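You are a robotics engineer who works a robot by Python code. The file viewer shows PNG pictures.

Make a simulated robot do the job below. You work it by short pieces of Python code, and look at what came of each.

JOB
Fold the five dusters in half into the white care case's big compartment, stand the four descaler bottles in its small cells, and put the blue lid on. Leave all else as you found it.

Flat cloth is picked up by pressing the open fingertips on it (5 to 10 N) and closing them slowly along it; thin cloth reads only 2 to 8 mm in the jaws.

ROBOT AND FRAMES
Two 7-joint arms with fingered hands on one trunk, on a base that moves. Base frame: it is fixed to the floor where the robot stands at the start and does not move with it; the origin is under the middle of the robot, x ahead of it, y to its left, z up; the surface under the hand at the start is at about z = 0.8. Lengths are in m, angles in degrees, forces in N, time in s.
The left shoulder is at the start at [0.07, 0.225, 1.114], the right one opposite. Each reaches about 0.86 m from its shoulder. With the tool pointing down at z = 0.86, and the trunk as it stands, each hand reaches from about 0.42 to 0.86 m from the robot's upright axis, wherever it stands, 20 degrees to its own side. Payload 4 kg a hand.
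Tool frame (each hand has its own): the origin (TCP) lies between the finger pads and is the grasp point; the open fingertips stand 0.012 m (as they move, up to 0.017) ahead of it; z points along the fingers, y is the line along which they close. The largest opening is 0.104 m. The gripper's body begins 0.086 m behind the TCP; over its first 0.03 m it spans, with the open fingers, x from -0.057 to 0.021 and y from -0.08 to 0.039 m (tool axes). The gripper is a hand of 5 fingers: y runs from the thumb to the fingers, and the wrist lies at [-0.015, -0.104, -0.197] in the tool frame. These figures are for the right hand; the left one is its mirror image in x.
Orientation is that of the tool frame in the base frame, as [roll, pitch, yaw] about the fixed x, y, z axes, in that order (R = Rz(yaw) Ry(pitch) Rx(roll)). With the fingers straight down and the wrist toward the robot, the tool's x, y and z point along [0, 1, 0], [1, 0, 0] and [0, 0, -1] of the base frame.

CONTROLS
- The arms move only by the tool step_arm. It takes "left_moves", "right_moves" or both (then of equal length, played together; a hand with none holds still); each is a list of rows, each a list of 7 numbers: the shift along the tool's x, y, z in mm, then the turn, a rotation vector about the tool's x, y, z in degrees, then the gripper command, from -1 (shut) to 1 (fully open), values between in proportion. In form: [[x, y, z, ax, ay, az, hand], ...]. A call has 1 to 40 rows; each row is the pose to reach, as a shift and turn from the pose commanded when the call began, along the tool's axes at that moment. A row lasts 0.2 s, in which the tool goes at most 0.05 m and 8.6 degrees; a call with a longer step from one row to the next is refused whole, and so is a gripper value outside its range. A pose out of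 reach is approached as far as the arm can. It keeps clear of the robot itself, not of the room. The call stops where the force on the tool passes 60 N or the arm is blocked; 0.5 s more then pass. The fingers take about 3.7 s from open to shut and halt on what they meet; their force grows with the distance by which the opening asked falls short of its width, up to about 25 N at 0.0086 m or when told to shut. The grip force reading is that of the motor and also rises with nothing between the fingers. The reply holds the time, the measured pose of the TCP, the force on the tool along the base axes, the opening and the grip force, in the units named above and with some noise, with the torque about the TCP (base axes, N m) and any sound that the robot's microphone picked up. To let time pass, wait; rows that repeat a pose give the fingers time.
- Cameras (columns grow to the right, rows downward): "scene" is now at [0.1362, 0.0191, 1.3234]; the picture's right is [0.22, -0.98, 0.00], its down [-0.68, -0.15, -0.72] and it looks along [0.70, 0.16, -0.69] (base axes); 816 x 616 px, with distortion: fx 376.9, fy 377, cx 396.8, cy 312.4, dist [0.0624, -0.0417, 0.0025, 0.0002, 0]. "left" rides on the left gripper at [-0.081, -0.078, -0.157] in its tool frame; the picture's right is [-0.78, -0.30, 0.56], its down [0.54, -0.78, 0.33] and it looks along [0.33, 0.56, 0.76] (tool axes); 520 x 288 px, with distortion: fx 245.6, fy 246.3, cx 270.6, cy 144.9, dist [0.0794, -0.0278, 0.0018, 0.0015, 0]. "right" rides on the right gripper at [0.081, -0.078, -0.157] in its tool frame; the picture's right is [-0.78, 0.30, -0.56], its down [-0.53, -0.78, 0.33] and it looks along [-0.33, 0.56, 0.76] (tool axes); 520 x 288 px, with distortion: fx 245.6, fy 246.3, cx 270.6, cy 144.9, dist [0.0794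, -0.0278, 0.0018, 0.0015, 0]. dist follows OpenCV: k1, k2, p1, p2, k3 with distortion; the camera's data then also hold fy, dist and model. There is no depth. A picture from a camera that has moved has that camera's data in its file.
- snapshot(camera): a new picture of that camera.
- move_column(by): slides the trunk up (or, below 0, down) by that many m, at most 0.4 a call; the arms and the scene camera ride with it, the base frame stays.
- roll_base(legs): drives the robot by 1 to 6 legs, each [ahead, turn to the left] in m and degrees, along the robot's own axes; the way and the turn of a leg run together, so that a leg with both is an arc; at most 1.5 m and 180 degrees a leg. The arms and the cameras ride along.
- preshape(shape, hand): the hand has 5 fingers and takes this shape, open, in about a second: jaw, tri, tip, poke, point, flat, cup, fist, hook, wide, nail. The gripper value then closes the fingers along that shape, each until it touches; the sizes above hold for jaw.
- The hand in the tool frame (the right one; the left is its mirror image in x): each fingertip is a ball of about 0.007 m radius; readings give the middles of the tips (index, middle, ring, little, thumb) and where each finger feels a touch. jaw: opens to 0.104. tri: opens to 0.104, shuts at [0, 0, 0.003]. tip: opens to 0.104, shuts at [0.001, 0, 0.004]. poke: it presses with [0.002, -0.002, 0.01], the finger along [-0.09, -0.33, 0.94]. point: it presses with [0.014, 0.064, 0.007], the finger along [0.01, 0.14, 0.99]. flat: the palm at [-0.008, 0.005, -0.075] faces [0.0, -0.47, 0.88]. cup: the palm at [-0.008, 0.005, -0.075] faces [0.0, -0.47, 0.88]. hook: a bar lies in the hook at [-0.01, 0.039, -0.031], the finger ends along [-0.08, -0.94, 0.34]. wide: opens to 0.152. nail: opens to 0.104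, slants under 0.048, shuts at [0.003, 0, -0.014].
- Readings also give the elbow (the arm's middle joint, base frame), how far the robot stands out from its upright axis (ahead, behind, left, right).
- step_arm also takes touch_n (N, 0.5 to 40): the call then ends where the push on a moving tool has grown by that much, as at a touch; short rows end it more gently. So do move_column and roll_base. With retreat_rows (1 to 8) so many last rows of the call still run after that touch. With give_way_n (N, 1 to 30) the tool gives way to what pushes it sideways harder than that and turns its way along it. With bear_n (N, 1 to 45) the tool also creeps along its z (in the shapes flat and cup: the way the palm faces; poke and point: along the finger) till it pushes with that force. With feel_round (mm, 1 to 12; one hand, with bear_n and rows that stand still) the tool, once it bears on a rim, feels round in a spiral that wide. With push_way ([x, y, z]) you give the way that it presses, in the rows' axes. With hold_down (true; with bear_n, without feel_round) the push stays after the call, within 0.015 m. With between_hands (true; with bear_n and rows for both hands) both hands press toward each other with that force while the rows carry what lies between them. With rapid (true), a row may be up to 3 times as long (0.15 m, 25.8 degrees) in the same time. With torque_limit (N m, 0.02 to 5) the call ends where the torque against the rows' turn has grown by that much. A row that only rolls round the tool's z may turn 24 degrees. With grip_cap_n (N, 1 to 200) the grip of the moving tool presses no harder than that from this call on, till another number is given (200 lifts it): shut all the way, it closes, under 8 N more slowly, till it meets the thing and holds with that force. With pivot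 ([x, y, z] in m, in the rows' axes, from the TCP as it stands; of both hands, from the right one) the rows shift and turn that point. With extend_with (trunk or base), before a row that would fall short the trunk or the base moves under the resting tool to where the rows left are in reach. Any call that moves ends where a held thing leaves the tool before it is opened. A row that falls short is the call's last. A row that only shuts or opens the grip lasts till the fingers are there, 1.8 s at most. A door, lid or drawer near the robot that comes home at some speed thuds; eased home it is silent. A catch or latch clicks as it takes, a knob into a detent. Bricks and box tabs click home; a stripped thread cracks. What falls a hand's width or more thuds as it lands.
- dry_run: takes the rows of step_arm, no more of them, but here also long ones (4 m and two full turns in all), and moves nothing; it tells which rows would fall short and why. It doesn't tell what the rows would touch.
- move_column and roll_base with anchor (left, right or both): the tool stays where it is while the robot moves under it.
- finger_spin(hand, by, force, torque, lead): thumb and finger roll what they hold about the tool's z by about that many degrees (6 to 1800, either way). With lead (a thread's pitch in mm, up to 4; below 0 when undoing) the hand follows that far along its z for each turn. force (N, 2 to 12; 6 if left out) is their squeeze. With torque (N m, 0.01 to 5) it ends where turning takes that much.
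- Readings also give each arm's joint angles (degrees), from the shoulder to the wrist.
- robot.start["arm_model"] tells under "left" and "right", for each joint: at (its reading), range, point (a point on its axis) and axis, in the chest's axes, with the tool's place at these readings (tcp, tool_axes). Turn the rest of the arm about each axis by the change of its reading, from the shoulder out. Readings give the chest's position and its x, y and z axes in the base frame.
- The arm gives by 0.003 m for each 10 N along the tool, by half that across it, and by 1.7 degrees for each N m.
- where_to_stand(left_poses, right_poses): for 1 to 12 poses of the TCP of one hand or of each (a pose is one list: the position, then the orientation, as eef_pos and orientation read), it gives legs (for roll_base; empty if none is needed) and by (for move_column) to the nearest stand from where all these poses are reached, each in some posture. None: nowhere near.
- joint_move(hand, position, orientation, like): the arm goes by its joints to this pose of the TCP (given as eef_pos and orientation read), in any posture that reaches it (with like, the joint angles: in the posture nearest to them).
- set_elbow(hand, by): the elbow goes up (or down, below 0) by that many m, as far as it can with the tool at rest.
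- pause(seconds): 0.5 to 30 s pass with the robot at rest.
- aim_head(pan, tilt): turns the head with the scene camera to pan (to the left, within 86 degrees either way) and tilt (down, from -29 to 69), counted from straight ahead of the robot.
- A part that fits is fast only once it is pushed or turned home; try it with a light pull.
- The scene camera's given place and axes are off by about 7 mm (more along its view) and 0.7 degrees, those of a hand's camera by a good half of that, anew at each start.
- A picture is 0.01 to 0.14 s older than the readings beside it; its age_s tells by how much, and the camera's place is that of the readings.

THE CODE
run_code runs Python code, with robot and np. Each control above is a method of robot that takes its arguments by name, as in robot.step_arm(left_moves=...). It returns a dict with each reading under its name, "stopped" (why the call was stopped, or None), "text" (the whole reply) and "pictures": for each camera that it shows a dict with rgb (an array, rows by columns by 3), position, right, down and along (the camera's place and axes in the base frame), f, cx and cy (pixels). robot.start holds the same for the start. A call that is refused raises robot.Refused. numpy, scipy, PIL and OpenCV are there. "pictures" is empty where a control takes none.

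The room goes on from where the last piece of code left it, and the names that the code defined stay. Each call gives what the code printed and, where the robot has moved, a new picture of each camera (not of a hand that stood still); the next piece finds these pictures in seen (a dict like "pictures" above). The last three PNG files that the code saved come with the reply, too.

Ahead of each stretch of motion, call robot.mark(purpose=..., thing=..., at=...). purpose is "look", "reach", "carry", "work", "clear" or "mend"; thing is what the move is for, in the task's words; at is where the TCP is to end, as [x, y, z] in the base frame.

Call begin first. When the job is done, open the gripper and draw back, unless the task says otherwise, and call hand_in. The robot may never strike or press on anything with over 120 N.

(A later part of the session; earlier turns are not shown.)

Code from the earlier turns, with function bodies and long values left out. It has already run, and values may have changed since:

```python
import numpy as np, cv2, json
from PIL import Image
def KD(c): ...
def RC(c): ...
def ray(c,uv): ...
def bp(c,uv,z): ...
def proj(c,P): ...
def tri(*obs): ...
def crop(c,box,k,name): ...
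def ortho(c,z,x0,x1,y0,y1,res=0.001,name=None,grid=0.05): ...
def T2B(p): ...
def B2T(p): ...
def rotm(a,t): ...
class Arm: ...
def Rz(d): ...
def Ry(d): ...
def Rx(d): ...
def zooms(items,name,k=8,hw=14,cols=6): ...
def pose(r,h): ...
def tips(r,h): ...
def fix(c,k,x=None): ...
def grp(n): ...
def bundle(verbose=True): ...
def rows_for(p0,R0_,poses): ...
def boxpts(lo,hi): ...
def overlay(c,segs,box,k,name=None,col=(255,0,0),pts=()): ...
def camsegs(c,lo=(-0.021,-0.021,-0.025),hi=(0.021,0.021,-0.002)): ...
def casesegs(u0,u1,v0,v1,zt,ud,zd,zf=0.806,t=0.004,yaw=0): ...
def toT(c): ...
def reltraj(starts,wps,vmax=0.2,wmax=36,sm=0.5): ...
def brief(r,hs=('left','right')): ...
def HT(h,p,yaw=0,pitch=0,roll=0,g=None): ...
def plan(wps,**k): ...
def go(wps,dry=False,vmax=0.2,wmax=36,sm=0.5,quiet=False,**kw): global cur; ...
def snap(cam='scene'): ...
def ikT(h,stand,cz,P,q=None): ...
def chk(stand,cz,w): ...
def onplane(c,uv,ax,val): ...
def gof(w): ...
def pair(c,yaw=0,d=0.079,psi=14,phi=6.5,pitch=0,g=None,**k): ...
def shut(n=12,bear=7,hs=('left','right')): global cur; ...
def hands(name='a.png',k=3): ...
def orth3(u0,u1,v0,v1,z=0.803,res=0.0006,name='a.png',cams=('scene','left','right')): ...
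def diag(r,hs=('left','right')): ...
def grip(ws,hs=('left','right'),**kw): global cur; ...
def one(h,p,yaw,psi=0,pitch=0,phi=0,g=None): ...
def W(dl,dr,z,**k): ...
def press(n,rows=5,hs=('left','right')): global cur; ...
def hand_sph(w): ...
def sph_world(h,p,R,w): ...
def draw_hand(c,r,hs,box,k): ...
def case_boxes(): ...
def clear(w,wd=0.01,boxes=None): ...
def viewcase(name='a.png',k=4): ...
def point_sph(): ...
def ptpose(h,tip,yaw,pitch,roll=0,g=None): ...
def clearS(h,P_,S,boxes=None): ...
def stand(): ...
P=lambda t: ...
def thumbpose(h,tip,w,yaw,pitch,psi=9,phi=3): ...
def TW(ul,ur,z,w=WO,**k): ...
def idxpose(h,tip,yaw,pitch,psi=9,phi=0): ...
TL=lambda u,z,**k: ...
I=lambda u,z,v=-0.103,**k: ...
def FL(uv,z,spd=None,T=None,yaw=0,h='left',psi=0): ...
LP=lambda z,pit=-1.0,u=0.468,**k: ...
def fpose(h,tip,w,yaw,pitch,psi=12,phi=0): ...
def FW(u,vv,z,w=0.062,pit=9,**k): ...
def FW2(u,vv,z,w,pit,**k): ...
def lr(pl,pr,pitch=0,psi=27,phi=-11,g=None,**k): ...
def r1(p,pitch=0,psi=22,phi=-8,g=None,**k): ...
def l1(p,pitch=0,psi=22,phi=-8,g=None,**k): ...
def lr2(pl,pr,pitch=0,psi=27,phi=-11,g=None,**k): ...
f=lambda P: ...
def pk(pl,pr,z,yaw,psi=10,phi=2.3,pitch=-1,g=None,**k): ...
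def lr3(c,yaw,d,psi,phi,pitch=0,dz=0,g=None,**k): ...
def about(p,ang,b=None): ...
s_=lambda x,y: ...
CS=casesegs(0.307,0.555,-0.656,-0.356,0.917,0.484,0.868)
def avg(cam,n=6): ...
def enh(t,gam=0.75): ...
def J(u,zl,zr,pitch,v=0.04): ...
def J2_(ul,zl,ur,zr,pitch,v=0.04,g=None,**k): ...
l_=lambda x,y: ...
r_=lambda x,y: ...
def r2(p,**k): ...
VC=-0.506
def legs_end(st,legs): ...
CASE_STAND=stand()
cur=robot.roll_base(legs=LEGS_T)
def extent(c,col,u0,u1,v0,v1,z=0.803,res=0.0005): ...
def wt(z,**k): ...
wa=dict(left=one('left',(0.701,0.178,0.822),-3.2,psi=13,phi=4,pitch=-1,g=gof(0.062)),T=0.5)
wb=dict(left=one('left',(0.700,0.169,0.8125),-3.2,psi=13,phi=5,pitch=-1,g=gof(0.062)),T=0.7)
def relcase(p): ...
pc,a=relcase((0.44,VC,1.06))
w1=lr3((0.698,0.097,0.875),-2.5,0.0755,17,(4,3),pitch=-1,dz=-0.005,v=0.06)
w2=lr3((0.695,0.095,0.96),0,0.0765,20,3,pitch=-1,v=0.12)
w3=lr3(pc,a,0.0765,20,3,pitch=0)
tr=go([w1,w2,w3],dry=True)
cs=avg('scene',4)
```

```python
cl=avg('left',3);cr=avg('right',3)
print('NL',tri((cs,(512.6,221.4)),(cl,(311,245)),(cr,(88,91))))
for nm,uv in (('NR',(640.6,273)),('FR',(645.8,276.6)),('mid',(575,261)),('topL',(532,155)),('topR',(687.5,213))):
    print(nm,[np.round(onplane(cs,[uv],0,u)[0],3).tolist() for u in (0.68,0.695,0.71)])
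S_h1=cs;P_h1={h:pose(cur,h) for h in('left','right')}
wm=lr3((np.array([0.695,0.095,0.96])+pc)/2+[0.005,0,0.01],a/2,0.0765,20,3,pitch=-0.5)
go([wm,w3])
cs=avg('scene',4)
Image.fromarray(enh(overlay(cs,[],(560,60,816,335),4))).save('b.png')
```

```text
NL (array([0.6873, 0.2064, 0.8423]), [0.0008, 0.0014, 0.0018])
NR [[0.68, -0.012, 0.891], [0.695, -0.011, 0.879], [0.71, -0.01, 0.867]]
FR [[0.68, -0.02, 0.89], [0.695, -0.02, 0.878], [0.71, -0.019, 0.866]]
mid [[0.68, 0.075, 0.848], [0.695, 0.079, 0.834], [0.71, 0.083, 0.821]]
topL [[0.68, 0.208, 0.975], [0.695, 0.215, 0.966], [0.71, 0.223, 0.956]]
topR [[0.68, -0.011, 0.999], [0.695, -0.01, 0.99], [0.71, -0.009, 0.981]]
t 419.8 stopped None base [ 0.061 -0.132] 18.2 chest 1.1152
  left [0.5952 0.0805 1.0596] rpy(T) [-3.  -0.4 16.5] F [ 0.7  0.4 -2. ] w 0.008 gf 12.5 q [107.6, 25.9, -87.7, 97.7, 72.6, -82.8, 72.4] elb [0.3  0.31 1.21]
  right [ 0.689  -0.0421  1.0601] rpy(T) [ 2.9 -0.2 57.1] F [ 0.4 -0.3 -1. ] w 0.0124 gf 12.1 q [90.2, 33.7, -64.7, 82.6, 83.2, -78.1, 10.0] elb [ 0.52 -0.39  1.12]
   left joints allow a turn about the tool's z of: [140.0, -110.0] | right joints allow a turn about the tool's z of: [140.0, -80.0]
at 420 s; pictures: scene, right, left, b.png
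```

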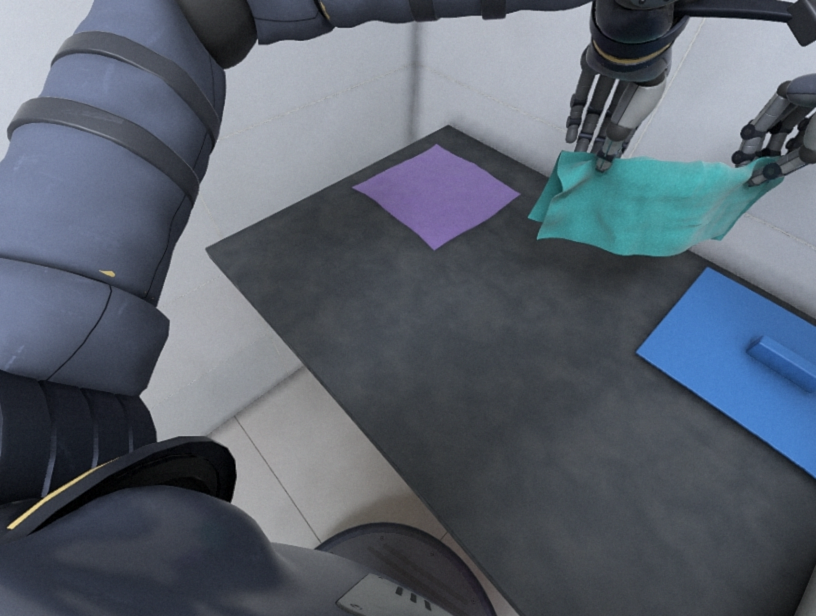

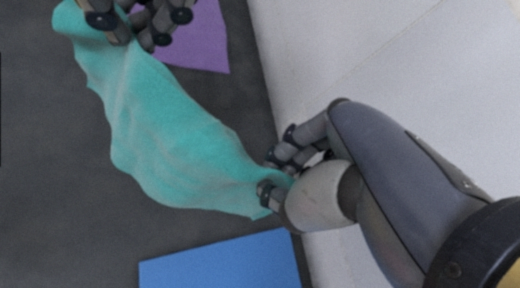

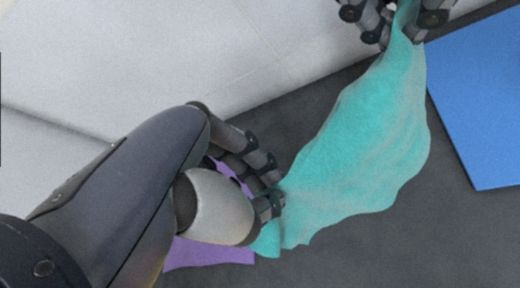

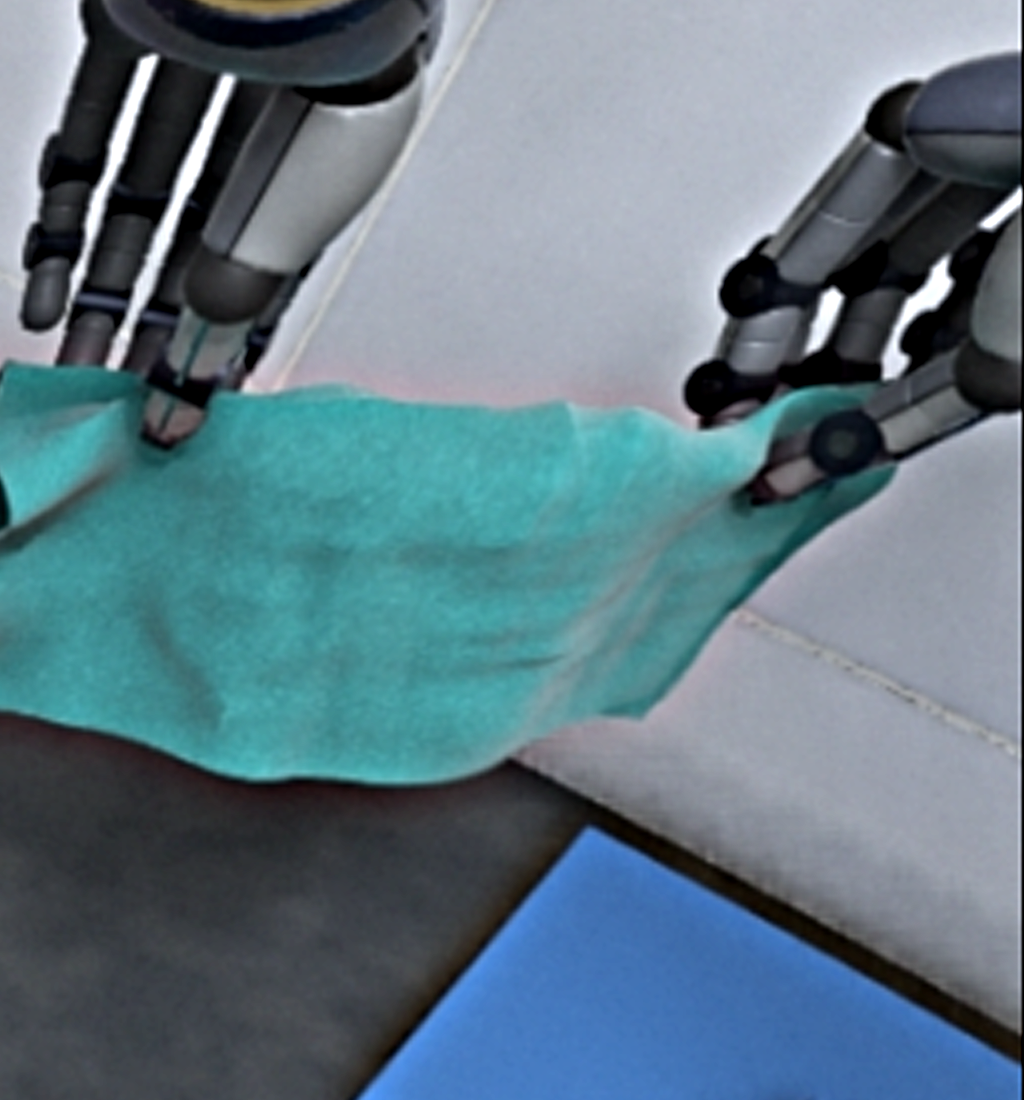

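```python
S_h2=cs
def pairframe(P):
    pl,pr=B2T(P['left'][0]),B2T(P['right'][0]);c=(pl+pr)/2;d=pl-pr
    return c,Rz(np.degrees(np.arctan2(d[1],d[0]))-90)
def inpair(c,P):
    o,R=pairframe(P);d=dict(c);d['position']=(c['position']-o)@R
    for k in('right','down','along'): d[k]=c[k]@R
    return d
P_h2={h:pose(cur,h) for h in('left','right')}
A1=inpair(S_h1,P_h1);A2=inpair(S_h2,P_h2);Lp=inpair(avg('left',4),P_h2);Rp=inpair(avg('right',4),P_h2)
a1=enh(overlay(A2,[],(510,130,610,260),6));a2=enh(overlay(A2,[],(690,130,790,260),6))
Image.fromarray(np.hstack([a1,a2])).save('a.png')
print('NL',tri((A1,(512.6,221.4)),(A2,(537.5,238.5)),(Lp,(309,245))))
print('R',tri((A1,(640.6,273)),(A2,(720.5,239))),tri((A1,(645.8,276.6)),(A2,(720.5,239))))
print('FL',[np.round(onplane(A2,[(528.5,218)],0,u)[0],3).tolist() for u in (0,0.01,0.02,0.03)])
print('topL',tri((A1,(532,155)),(A2,(561.5,151))))
```

```text
NL (array([-0.0065,  0.1135, -0.1168]), [0.0016, 0.0012, 0.0012])
R (array([ 0.0126, -0.1049, -0.0929]), [0.0016, 0.0016]) (array([ 0.0225, -0.1129, -0.1013]), [0.0012, 0.0012])
FL [[0.0, 0.133, -0.089], [0.01, 0.131, -0.096], [0.02, 0.128, -0.104], [0.03, 0.126, -0.112]]
topL (array([0.006 , 0.1236, 0.0021]), [0.0005, 0.0005])
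at 420 s; pictures: a.png
```

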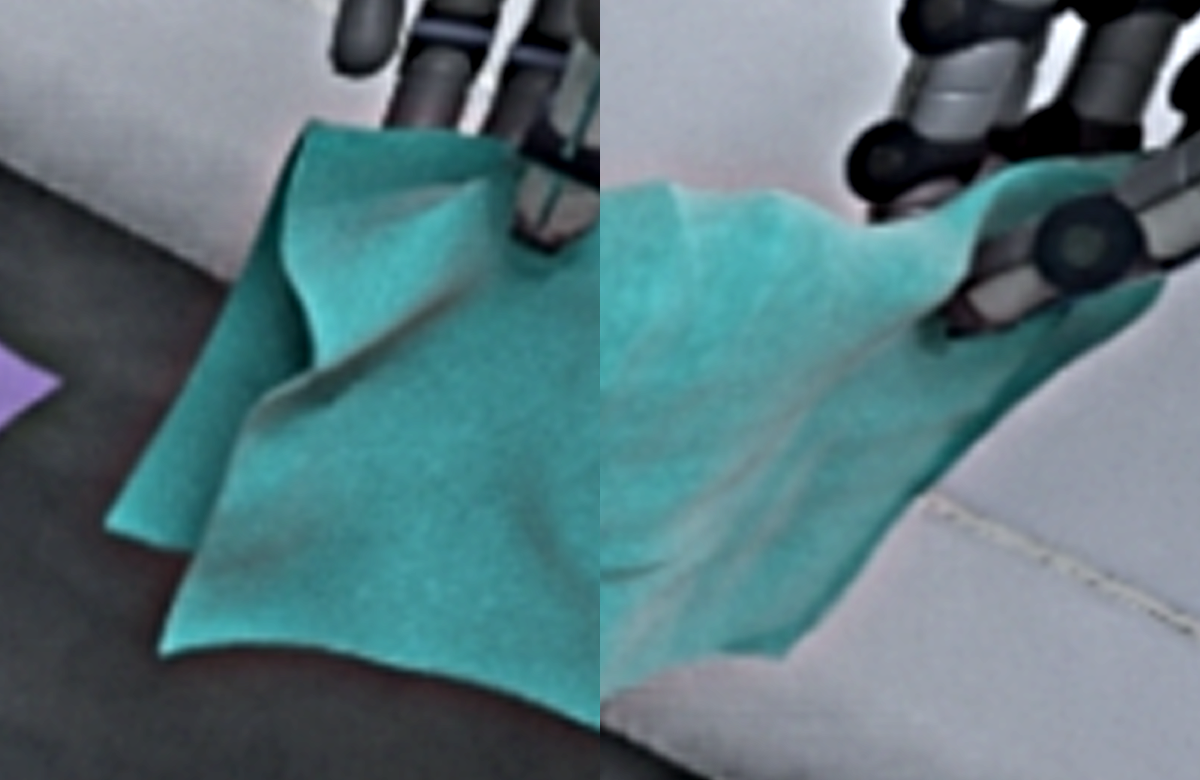

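```python
def back_legs(target):
    s=stand();d=np.array(target[:2])-s[:2];m=np.degrees(np.arctan2(-d[1],-d[0]));t=2*(m-s[2]);ch=np.linalg.norm(d)
    a=ch if abs(t)<1e-3 else ch*np.radians(t)/2/np.sin(np.radians(t)/2)
    return [[round(-float(a),4),round(float(t),1)],[0,round(float(target[2]-s[2]-t),1)]]
L=back_legs(CASE_STAND);print(L,legs_end(stand(),L))
cur=robot.roll_base(legs=L);brief(cur)
cs=avg('scene',3)
overlay(cs,CS,(470,90,816,420),4,'a.png');hands('b.png',2)
```

```text
[[-0.2342, 42.6], [0, -79.5]] (np.float64(-0.115), np.float64(-0.277), -18.7)
t 426.3 stopped None base [-0.108 -0.27 ] -17.3 chest 1.1152
  left [ 0.4491 -0.4066  1.0595] rpy(T) [ -3.   -0.2 -19.2] F [ 0.7 -1.  -1.5] w 0.008 gf 12.3 q [107.4, 25.7, -87.5, 97.3, 72.7, -82.9, 72.1] elb [ 0.34 -0.04  1.21]
  right [ 0.4537 -0.5599  1.0599] rpy(T) [ 2.8 -0.1 21.5] F [-1.2 -0.4 -0.6] w 0.0124 gf 12.2 q [90.1, 33.6, -64.5, 82.6, 83.1, -78.3, 10.0] elb [ 0.11 -0.75  1.12]
at 427 s; pictures: scene, right, left, a.png, b.png
```

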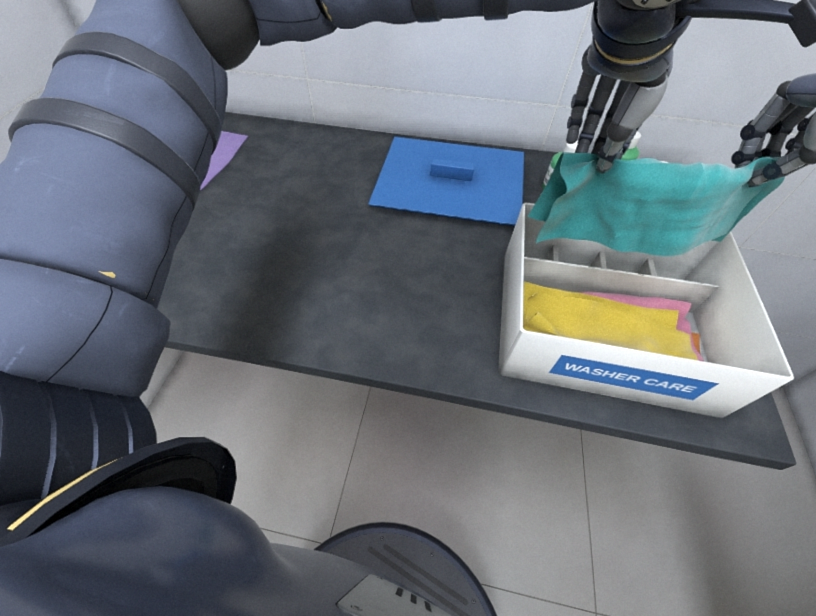

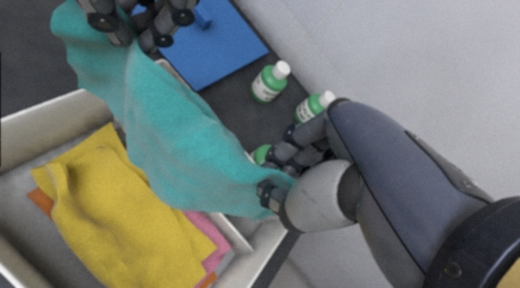

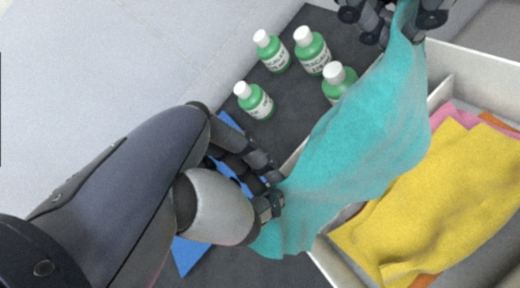

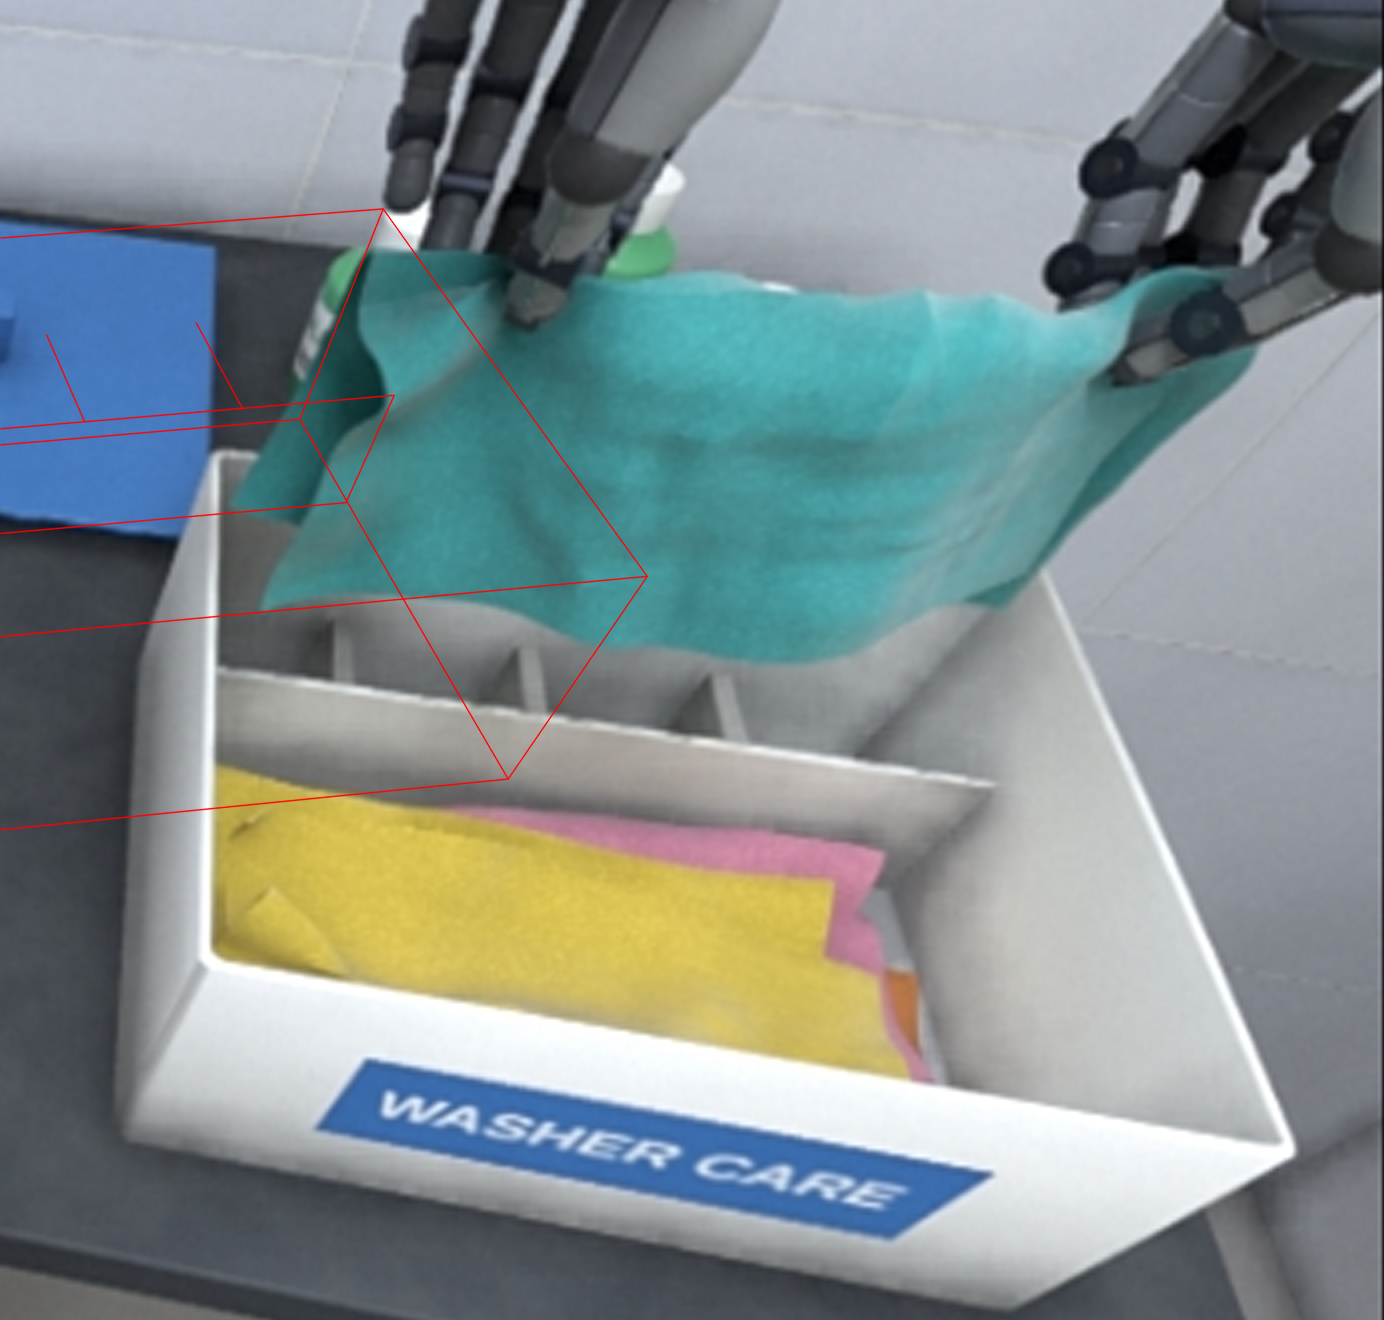

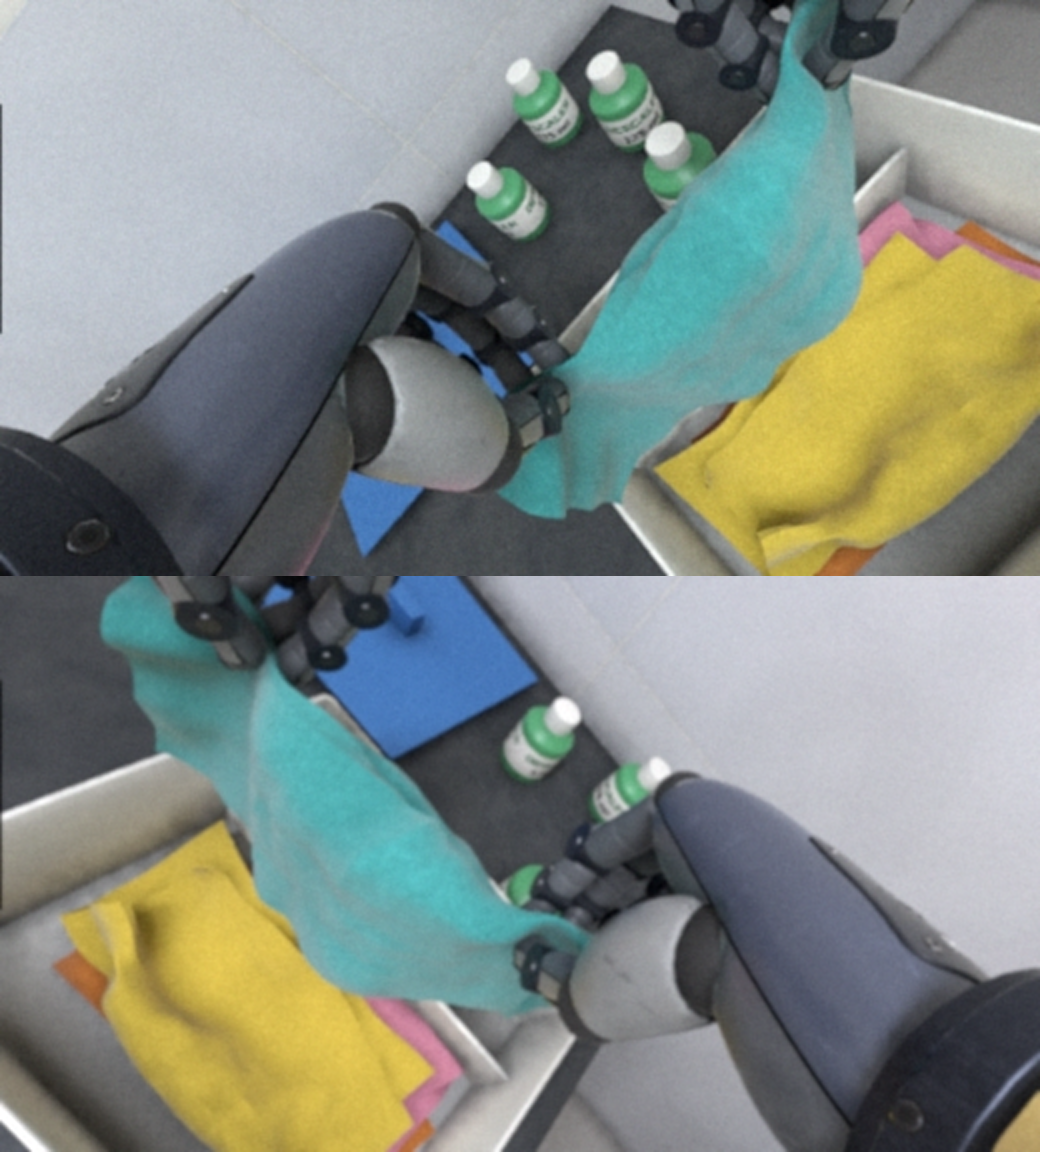

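```python
overlay(snap(),CS,(470,170,816,430),3,'a.png')
VT=VC-0.007
def lay(u,z,pitch=0,dz=0,g=None,vt=None,d=0.0765,psi=20,phi=3,**k): return lr3((u,VT if vt is None else vt,z),0,d,psi,phi,pitch=pitch,dz=dz,g=g,**k)
A=[lay(0.443,1.035),lay(0.446,0.972,v=0.1),lay(0.455,0.948,dz=0.008,v=0.05)]
B=[lay(0.447,0.932,dz=0.008,v=0.05),lay(0.425,0.917,pitch=-2,dz=0.01,v=0.05),lay(0.378,0.866,pitch=-7,dz=0.012,v=0.06)]
for w in A+B: print(clear(w,0.012))
print(clear(lay(0.365,0.888,pitch=2,dz=0.012),0.028),clear(lay(0.378,0.866,pitch=-7,dz=0.012),0.028))
go(A+B,dry=True);
```

```text
{'near': 156, 'far': 136, 'R': 115, 'L': 120, 'div': 156, 'floor': 218, 'hands': 27}
{'near': 116, 'far': 85, 'R': 57, 'L': 64, 'div': 93, 'floor': 155, 'hands': 27}
{'near': 112, 'far': 60, 'R': 33, 'L': 48, 'div': 64, 'floor': 127, 'hands': 28}
{'near': 100, 'far': 58, 'R': 21, 'L': 38, 'div': 51, 'floor': 111, 'hands': 28}
{'near': 73, 'far': 71, 'R': 16, 'L': 32, 'div': 47, 'floor': 96, 'hands': 28}
{'near': 14, 'far': 114, 'R': 15, 'L': 30, 'div': 55, 'floor': 42, 'hands': 28}
{'near': 7, 'far': 118, 'R': 19, 'L': 33, 'div': 65, 'floor': 65, 'hands': 28} {'near': 11, 'far': 111, 'R': 16, 'L': 33, 'div': 50, 'floor': 42, 'hands': 28}
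20 rows; every row is in reach
left fingertips at the last pose, as now bent (base frame): [[0.515, -0.288, 0.869], [0.515, -0.27, 0.87], [0.511, -0.253, 0.871], [0.511, -0.239, 0.884], [0.5, -0.282, 0.87]]
right fingertips at the last pose, as now bent (base frame): [[0.564, -0.411, 0.859], [0.576, -0.422, 0.859], [0.583, -0.437, 0.861], [0.593, -0.449, 0.873], [0.555, -0.424, 0.86]]
at 427 s; pictures: scene, a.png
```

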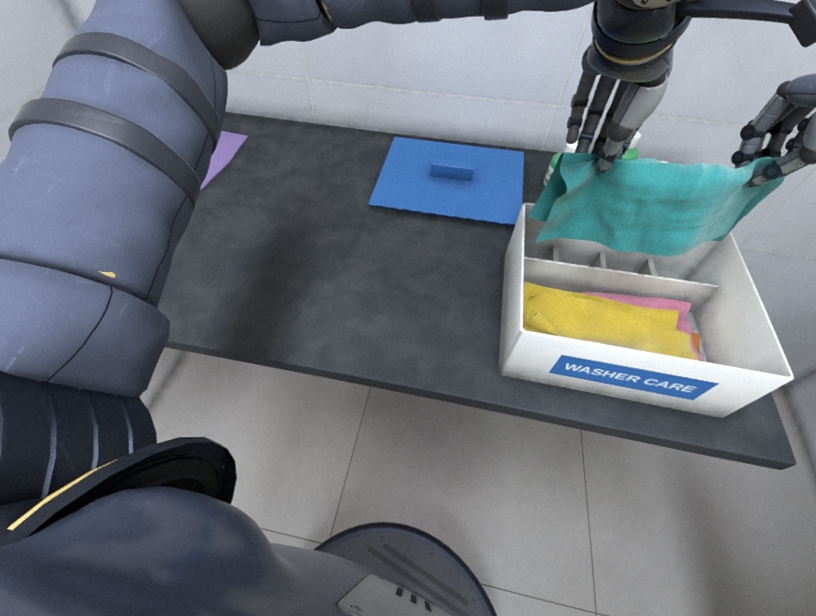

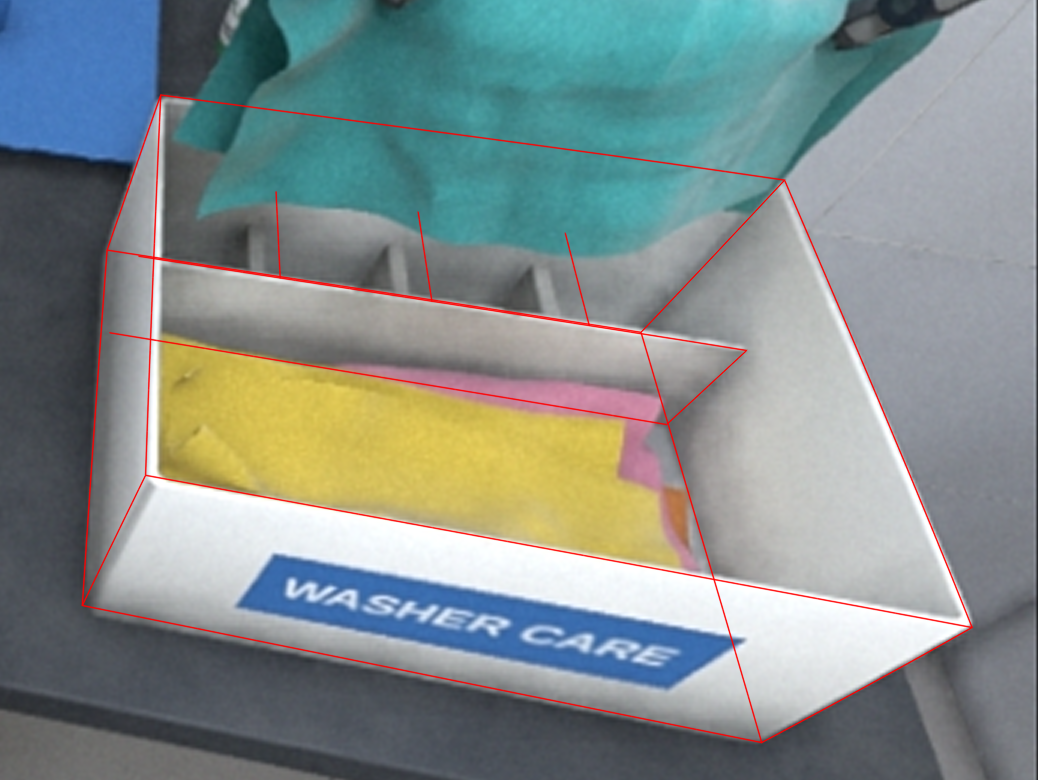

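```python
robot.mark(purpose='carry',thing='teal duster',at=list(T2B([0.378,VT,0.866])))
go(A)
viewcase('a.png');hands('b.png',2)
```

```text
t 429.5 stopped None base [-0.108 -0.27 ] -17.3 chest 1.1146
  left [ 0.4555 -0.4366  0.9513] rpy(T) [ -2.9  -0.1 -20.1] F [ 0.6 -0.6 -1.9] w 0.008 gf 12.5 q [97.6, 22.0, -93.9, 96.5, 61.6, -75.1, 77.6] elb [ 0.35 -0.07  1.16]
  right [ 0.4551 -0.5892  0.9438] rpy(T) [ 2.8  0.  20.2] F [-0.2 -1.2  0.4] w 0.0124 gf 12.2 q [77.6, 38.6, -66.3, 86.0, 77.1, -67.8, 7.5] elb [ 0.09 -0.77  1.06]
   left joints allow a turn about the tool's z of: [140.0, -120.0] | right joints allow a turn about the tool's z of: [150.0, -80.0]
at 430 s; pictures: scene, right, left, a.png, b.png
```

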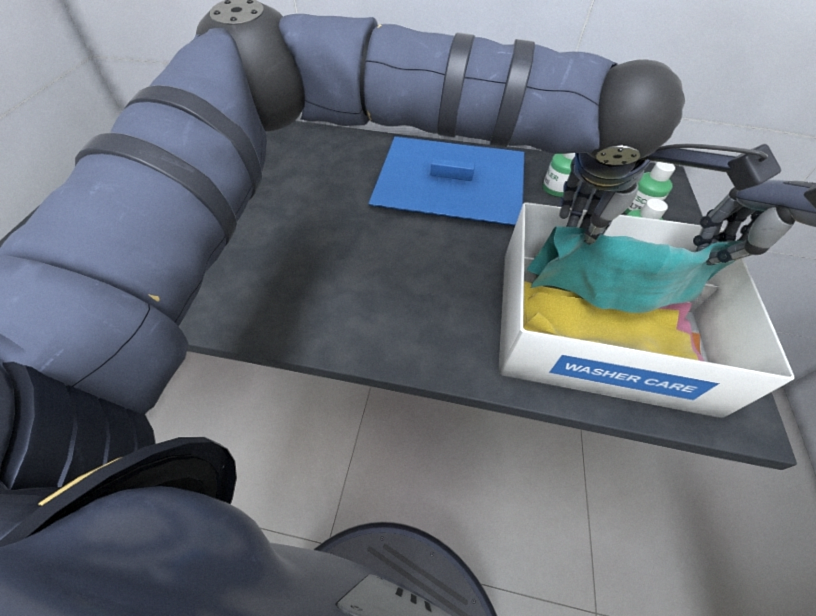

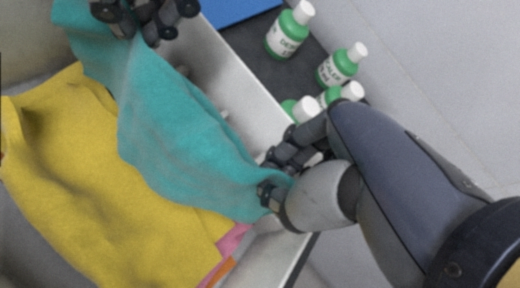

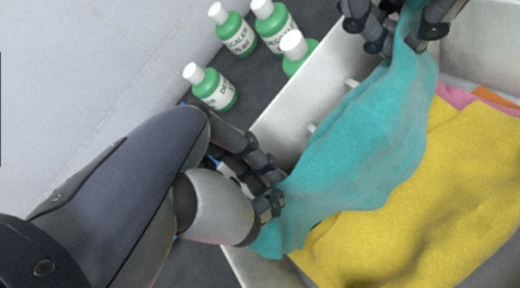

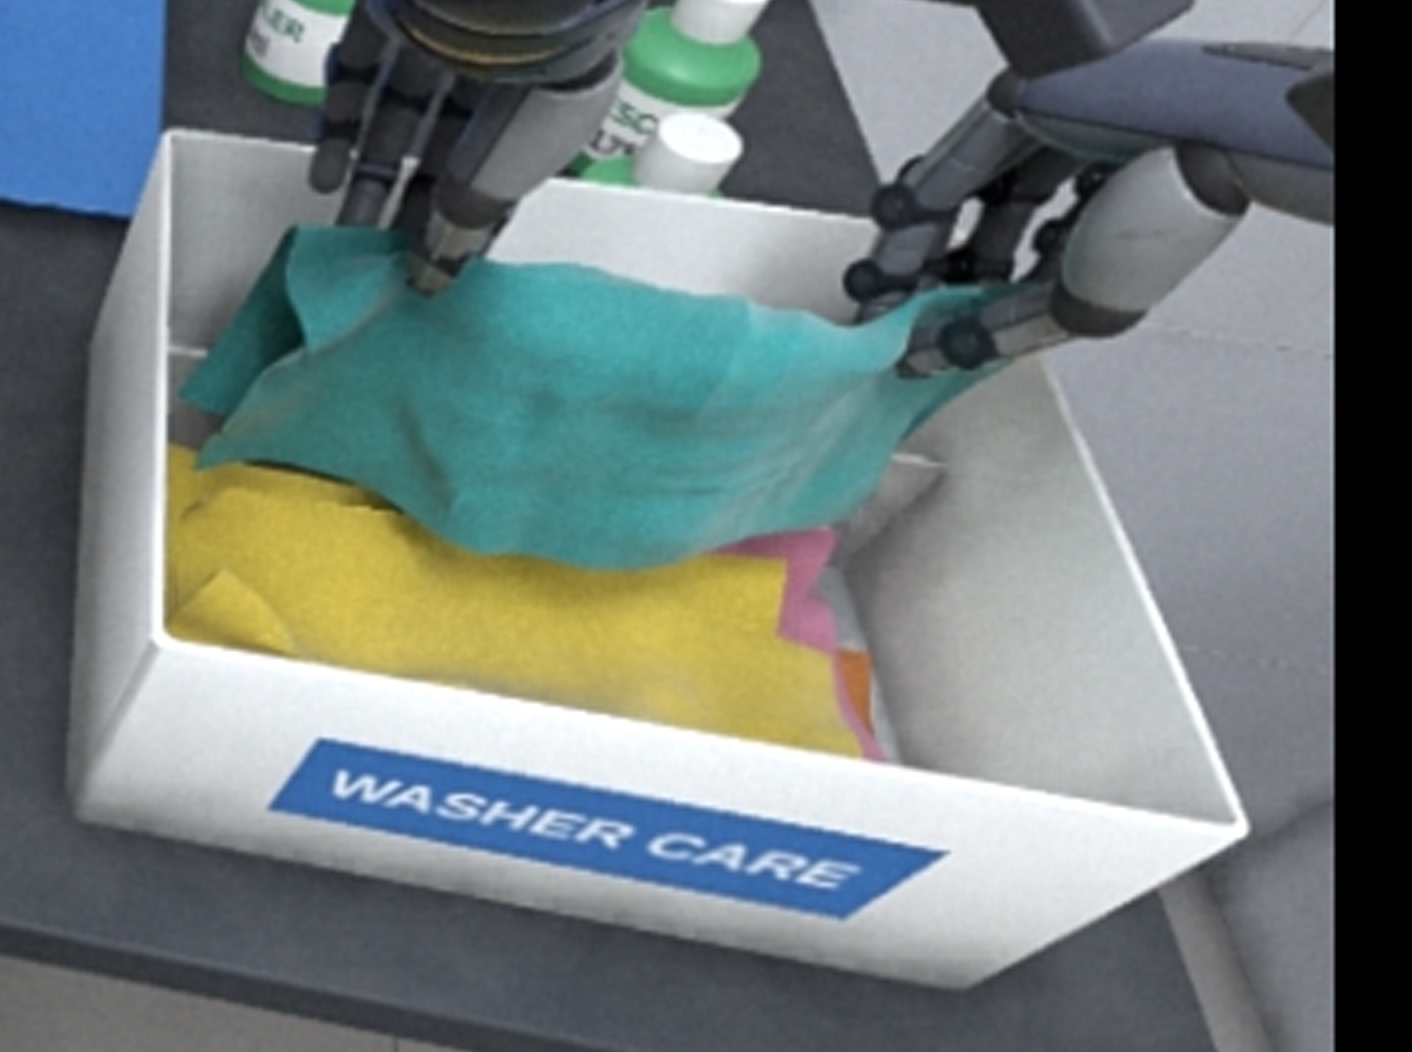

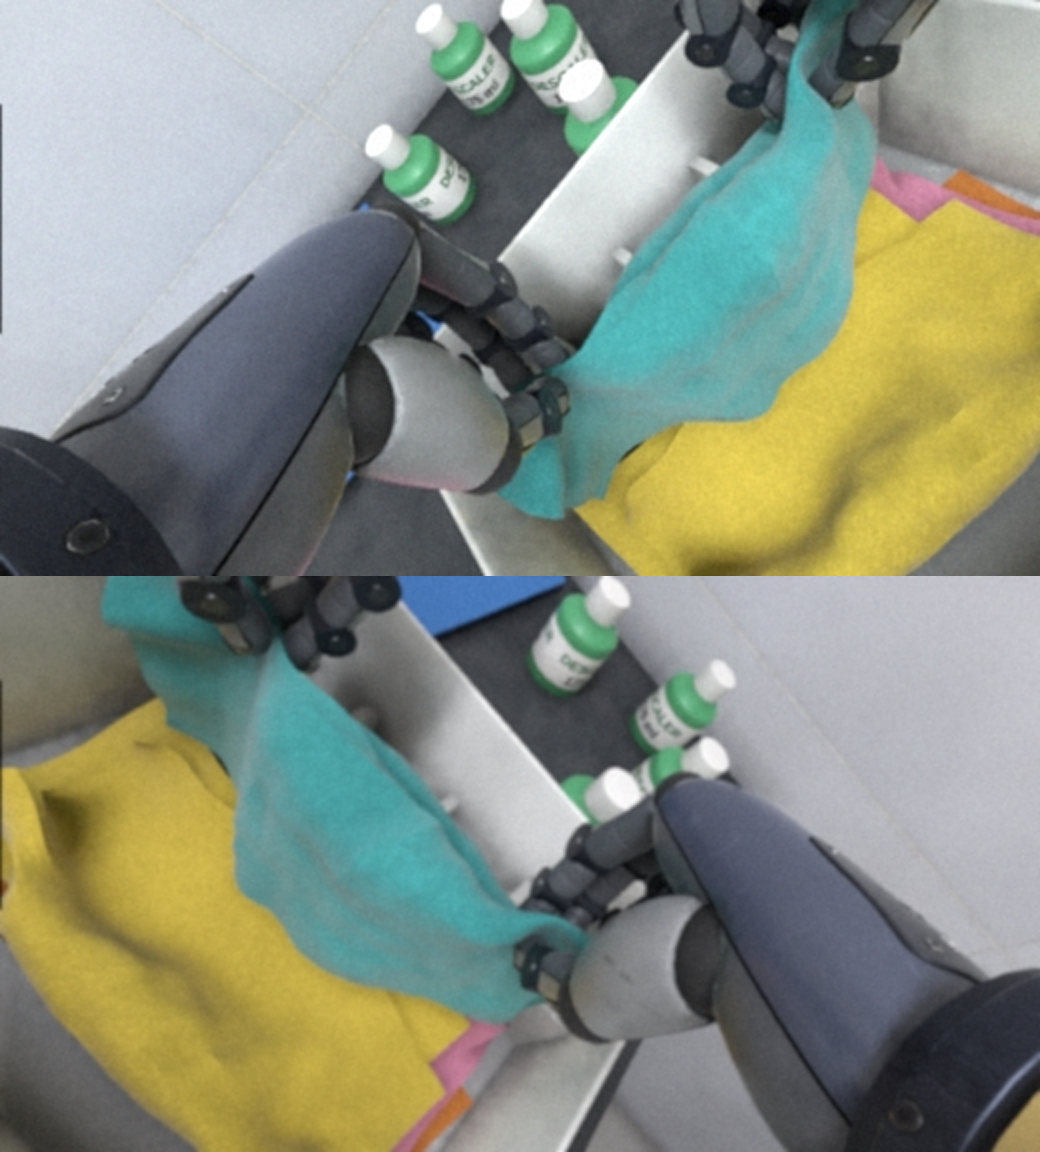

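```python
cl=avg('left',4);cr=avg('right',4);cs=avg('scene',4)
print(tri((cl,(382,209)),(cr,(120,155))),tri((cl,(302,249)),(cr,(83.5,73))))
rows=[]
for z in (0.83,0.84,0.85):
    o=[]
    for c in(cs,cl,cr):
        ortho(c,z,0.39,0.50,-0.66,-0.36,0.0006,'b.png',grid=0.02);o.append(np.array(Image.open('b.png')))
    rows.append(np.vstack(o))
Image.fromarray(np.hstack(rows)).save('b.png')
```

```text
(array([ 0.4168, -0.482 ,  0.8465]), [0.0017, 0.0017]) (array([ 0.451 , -0.3885,  0.8313]), [0.0007, 0.0007])
at 430 s; pictures: b.png
```

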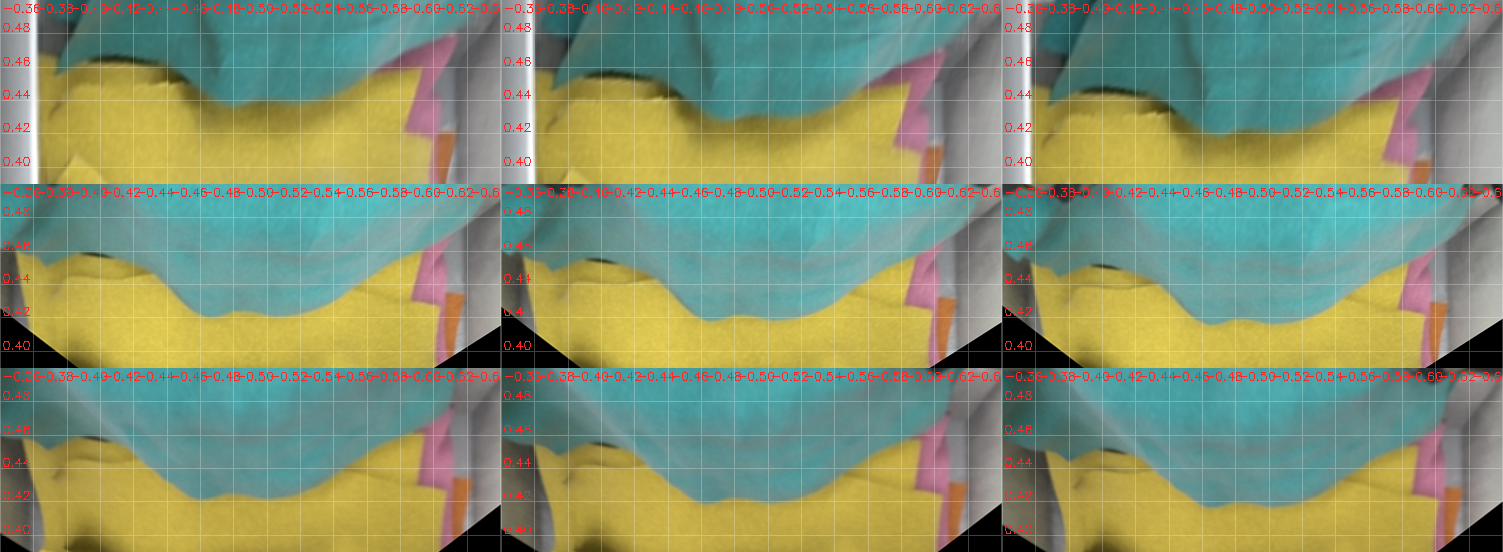

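```python
go([lay(0.452,0.929,dz=0.012,v=0.04),lay(0.43,0.918,pitch=-2,dz=0.012,v=0.05),lay(0.41,0.906,pitch=-3,dz=0.012,v=0.05)])
viewcase('a.png');hands('b.png',2)
```

```text
t 432.1 stopped None base [-0.108 -0.27 ] -17.3 chest 1.116
  left [ 0.4099 -0.4363  0.9124] rpy(T) [ -2.   -2.6 -20. ] F [ 1.2 -0.9 -0.1] w 0.008 gf 12.0 q [94.9, 21.2, -97.6, 106.4, 52.8, -78.0, 89.6] elb [ 0.35 -0.07  1.14]
  right [ 0.4092 -0.5896  0.8999] rpy(T) [ 2.5 -2.6 19.8] F [1.2 0.3 0. ] w 0.0124 gf 12.7 q [70.4, 47.6, -67.5, 99.6, 72.1, -60.4, 13.3] elb [ 0.04 -0.79  1.04]
   left joints allow a turn about the tool's z of: [220.0, -110.0] | right joints allow a turn about the tool's z of: [170.0, -160.0]
at 432 s; pictures: scene, right, left, a.png, b.png
```

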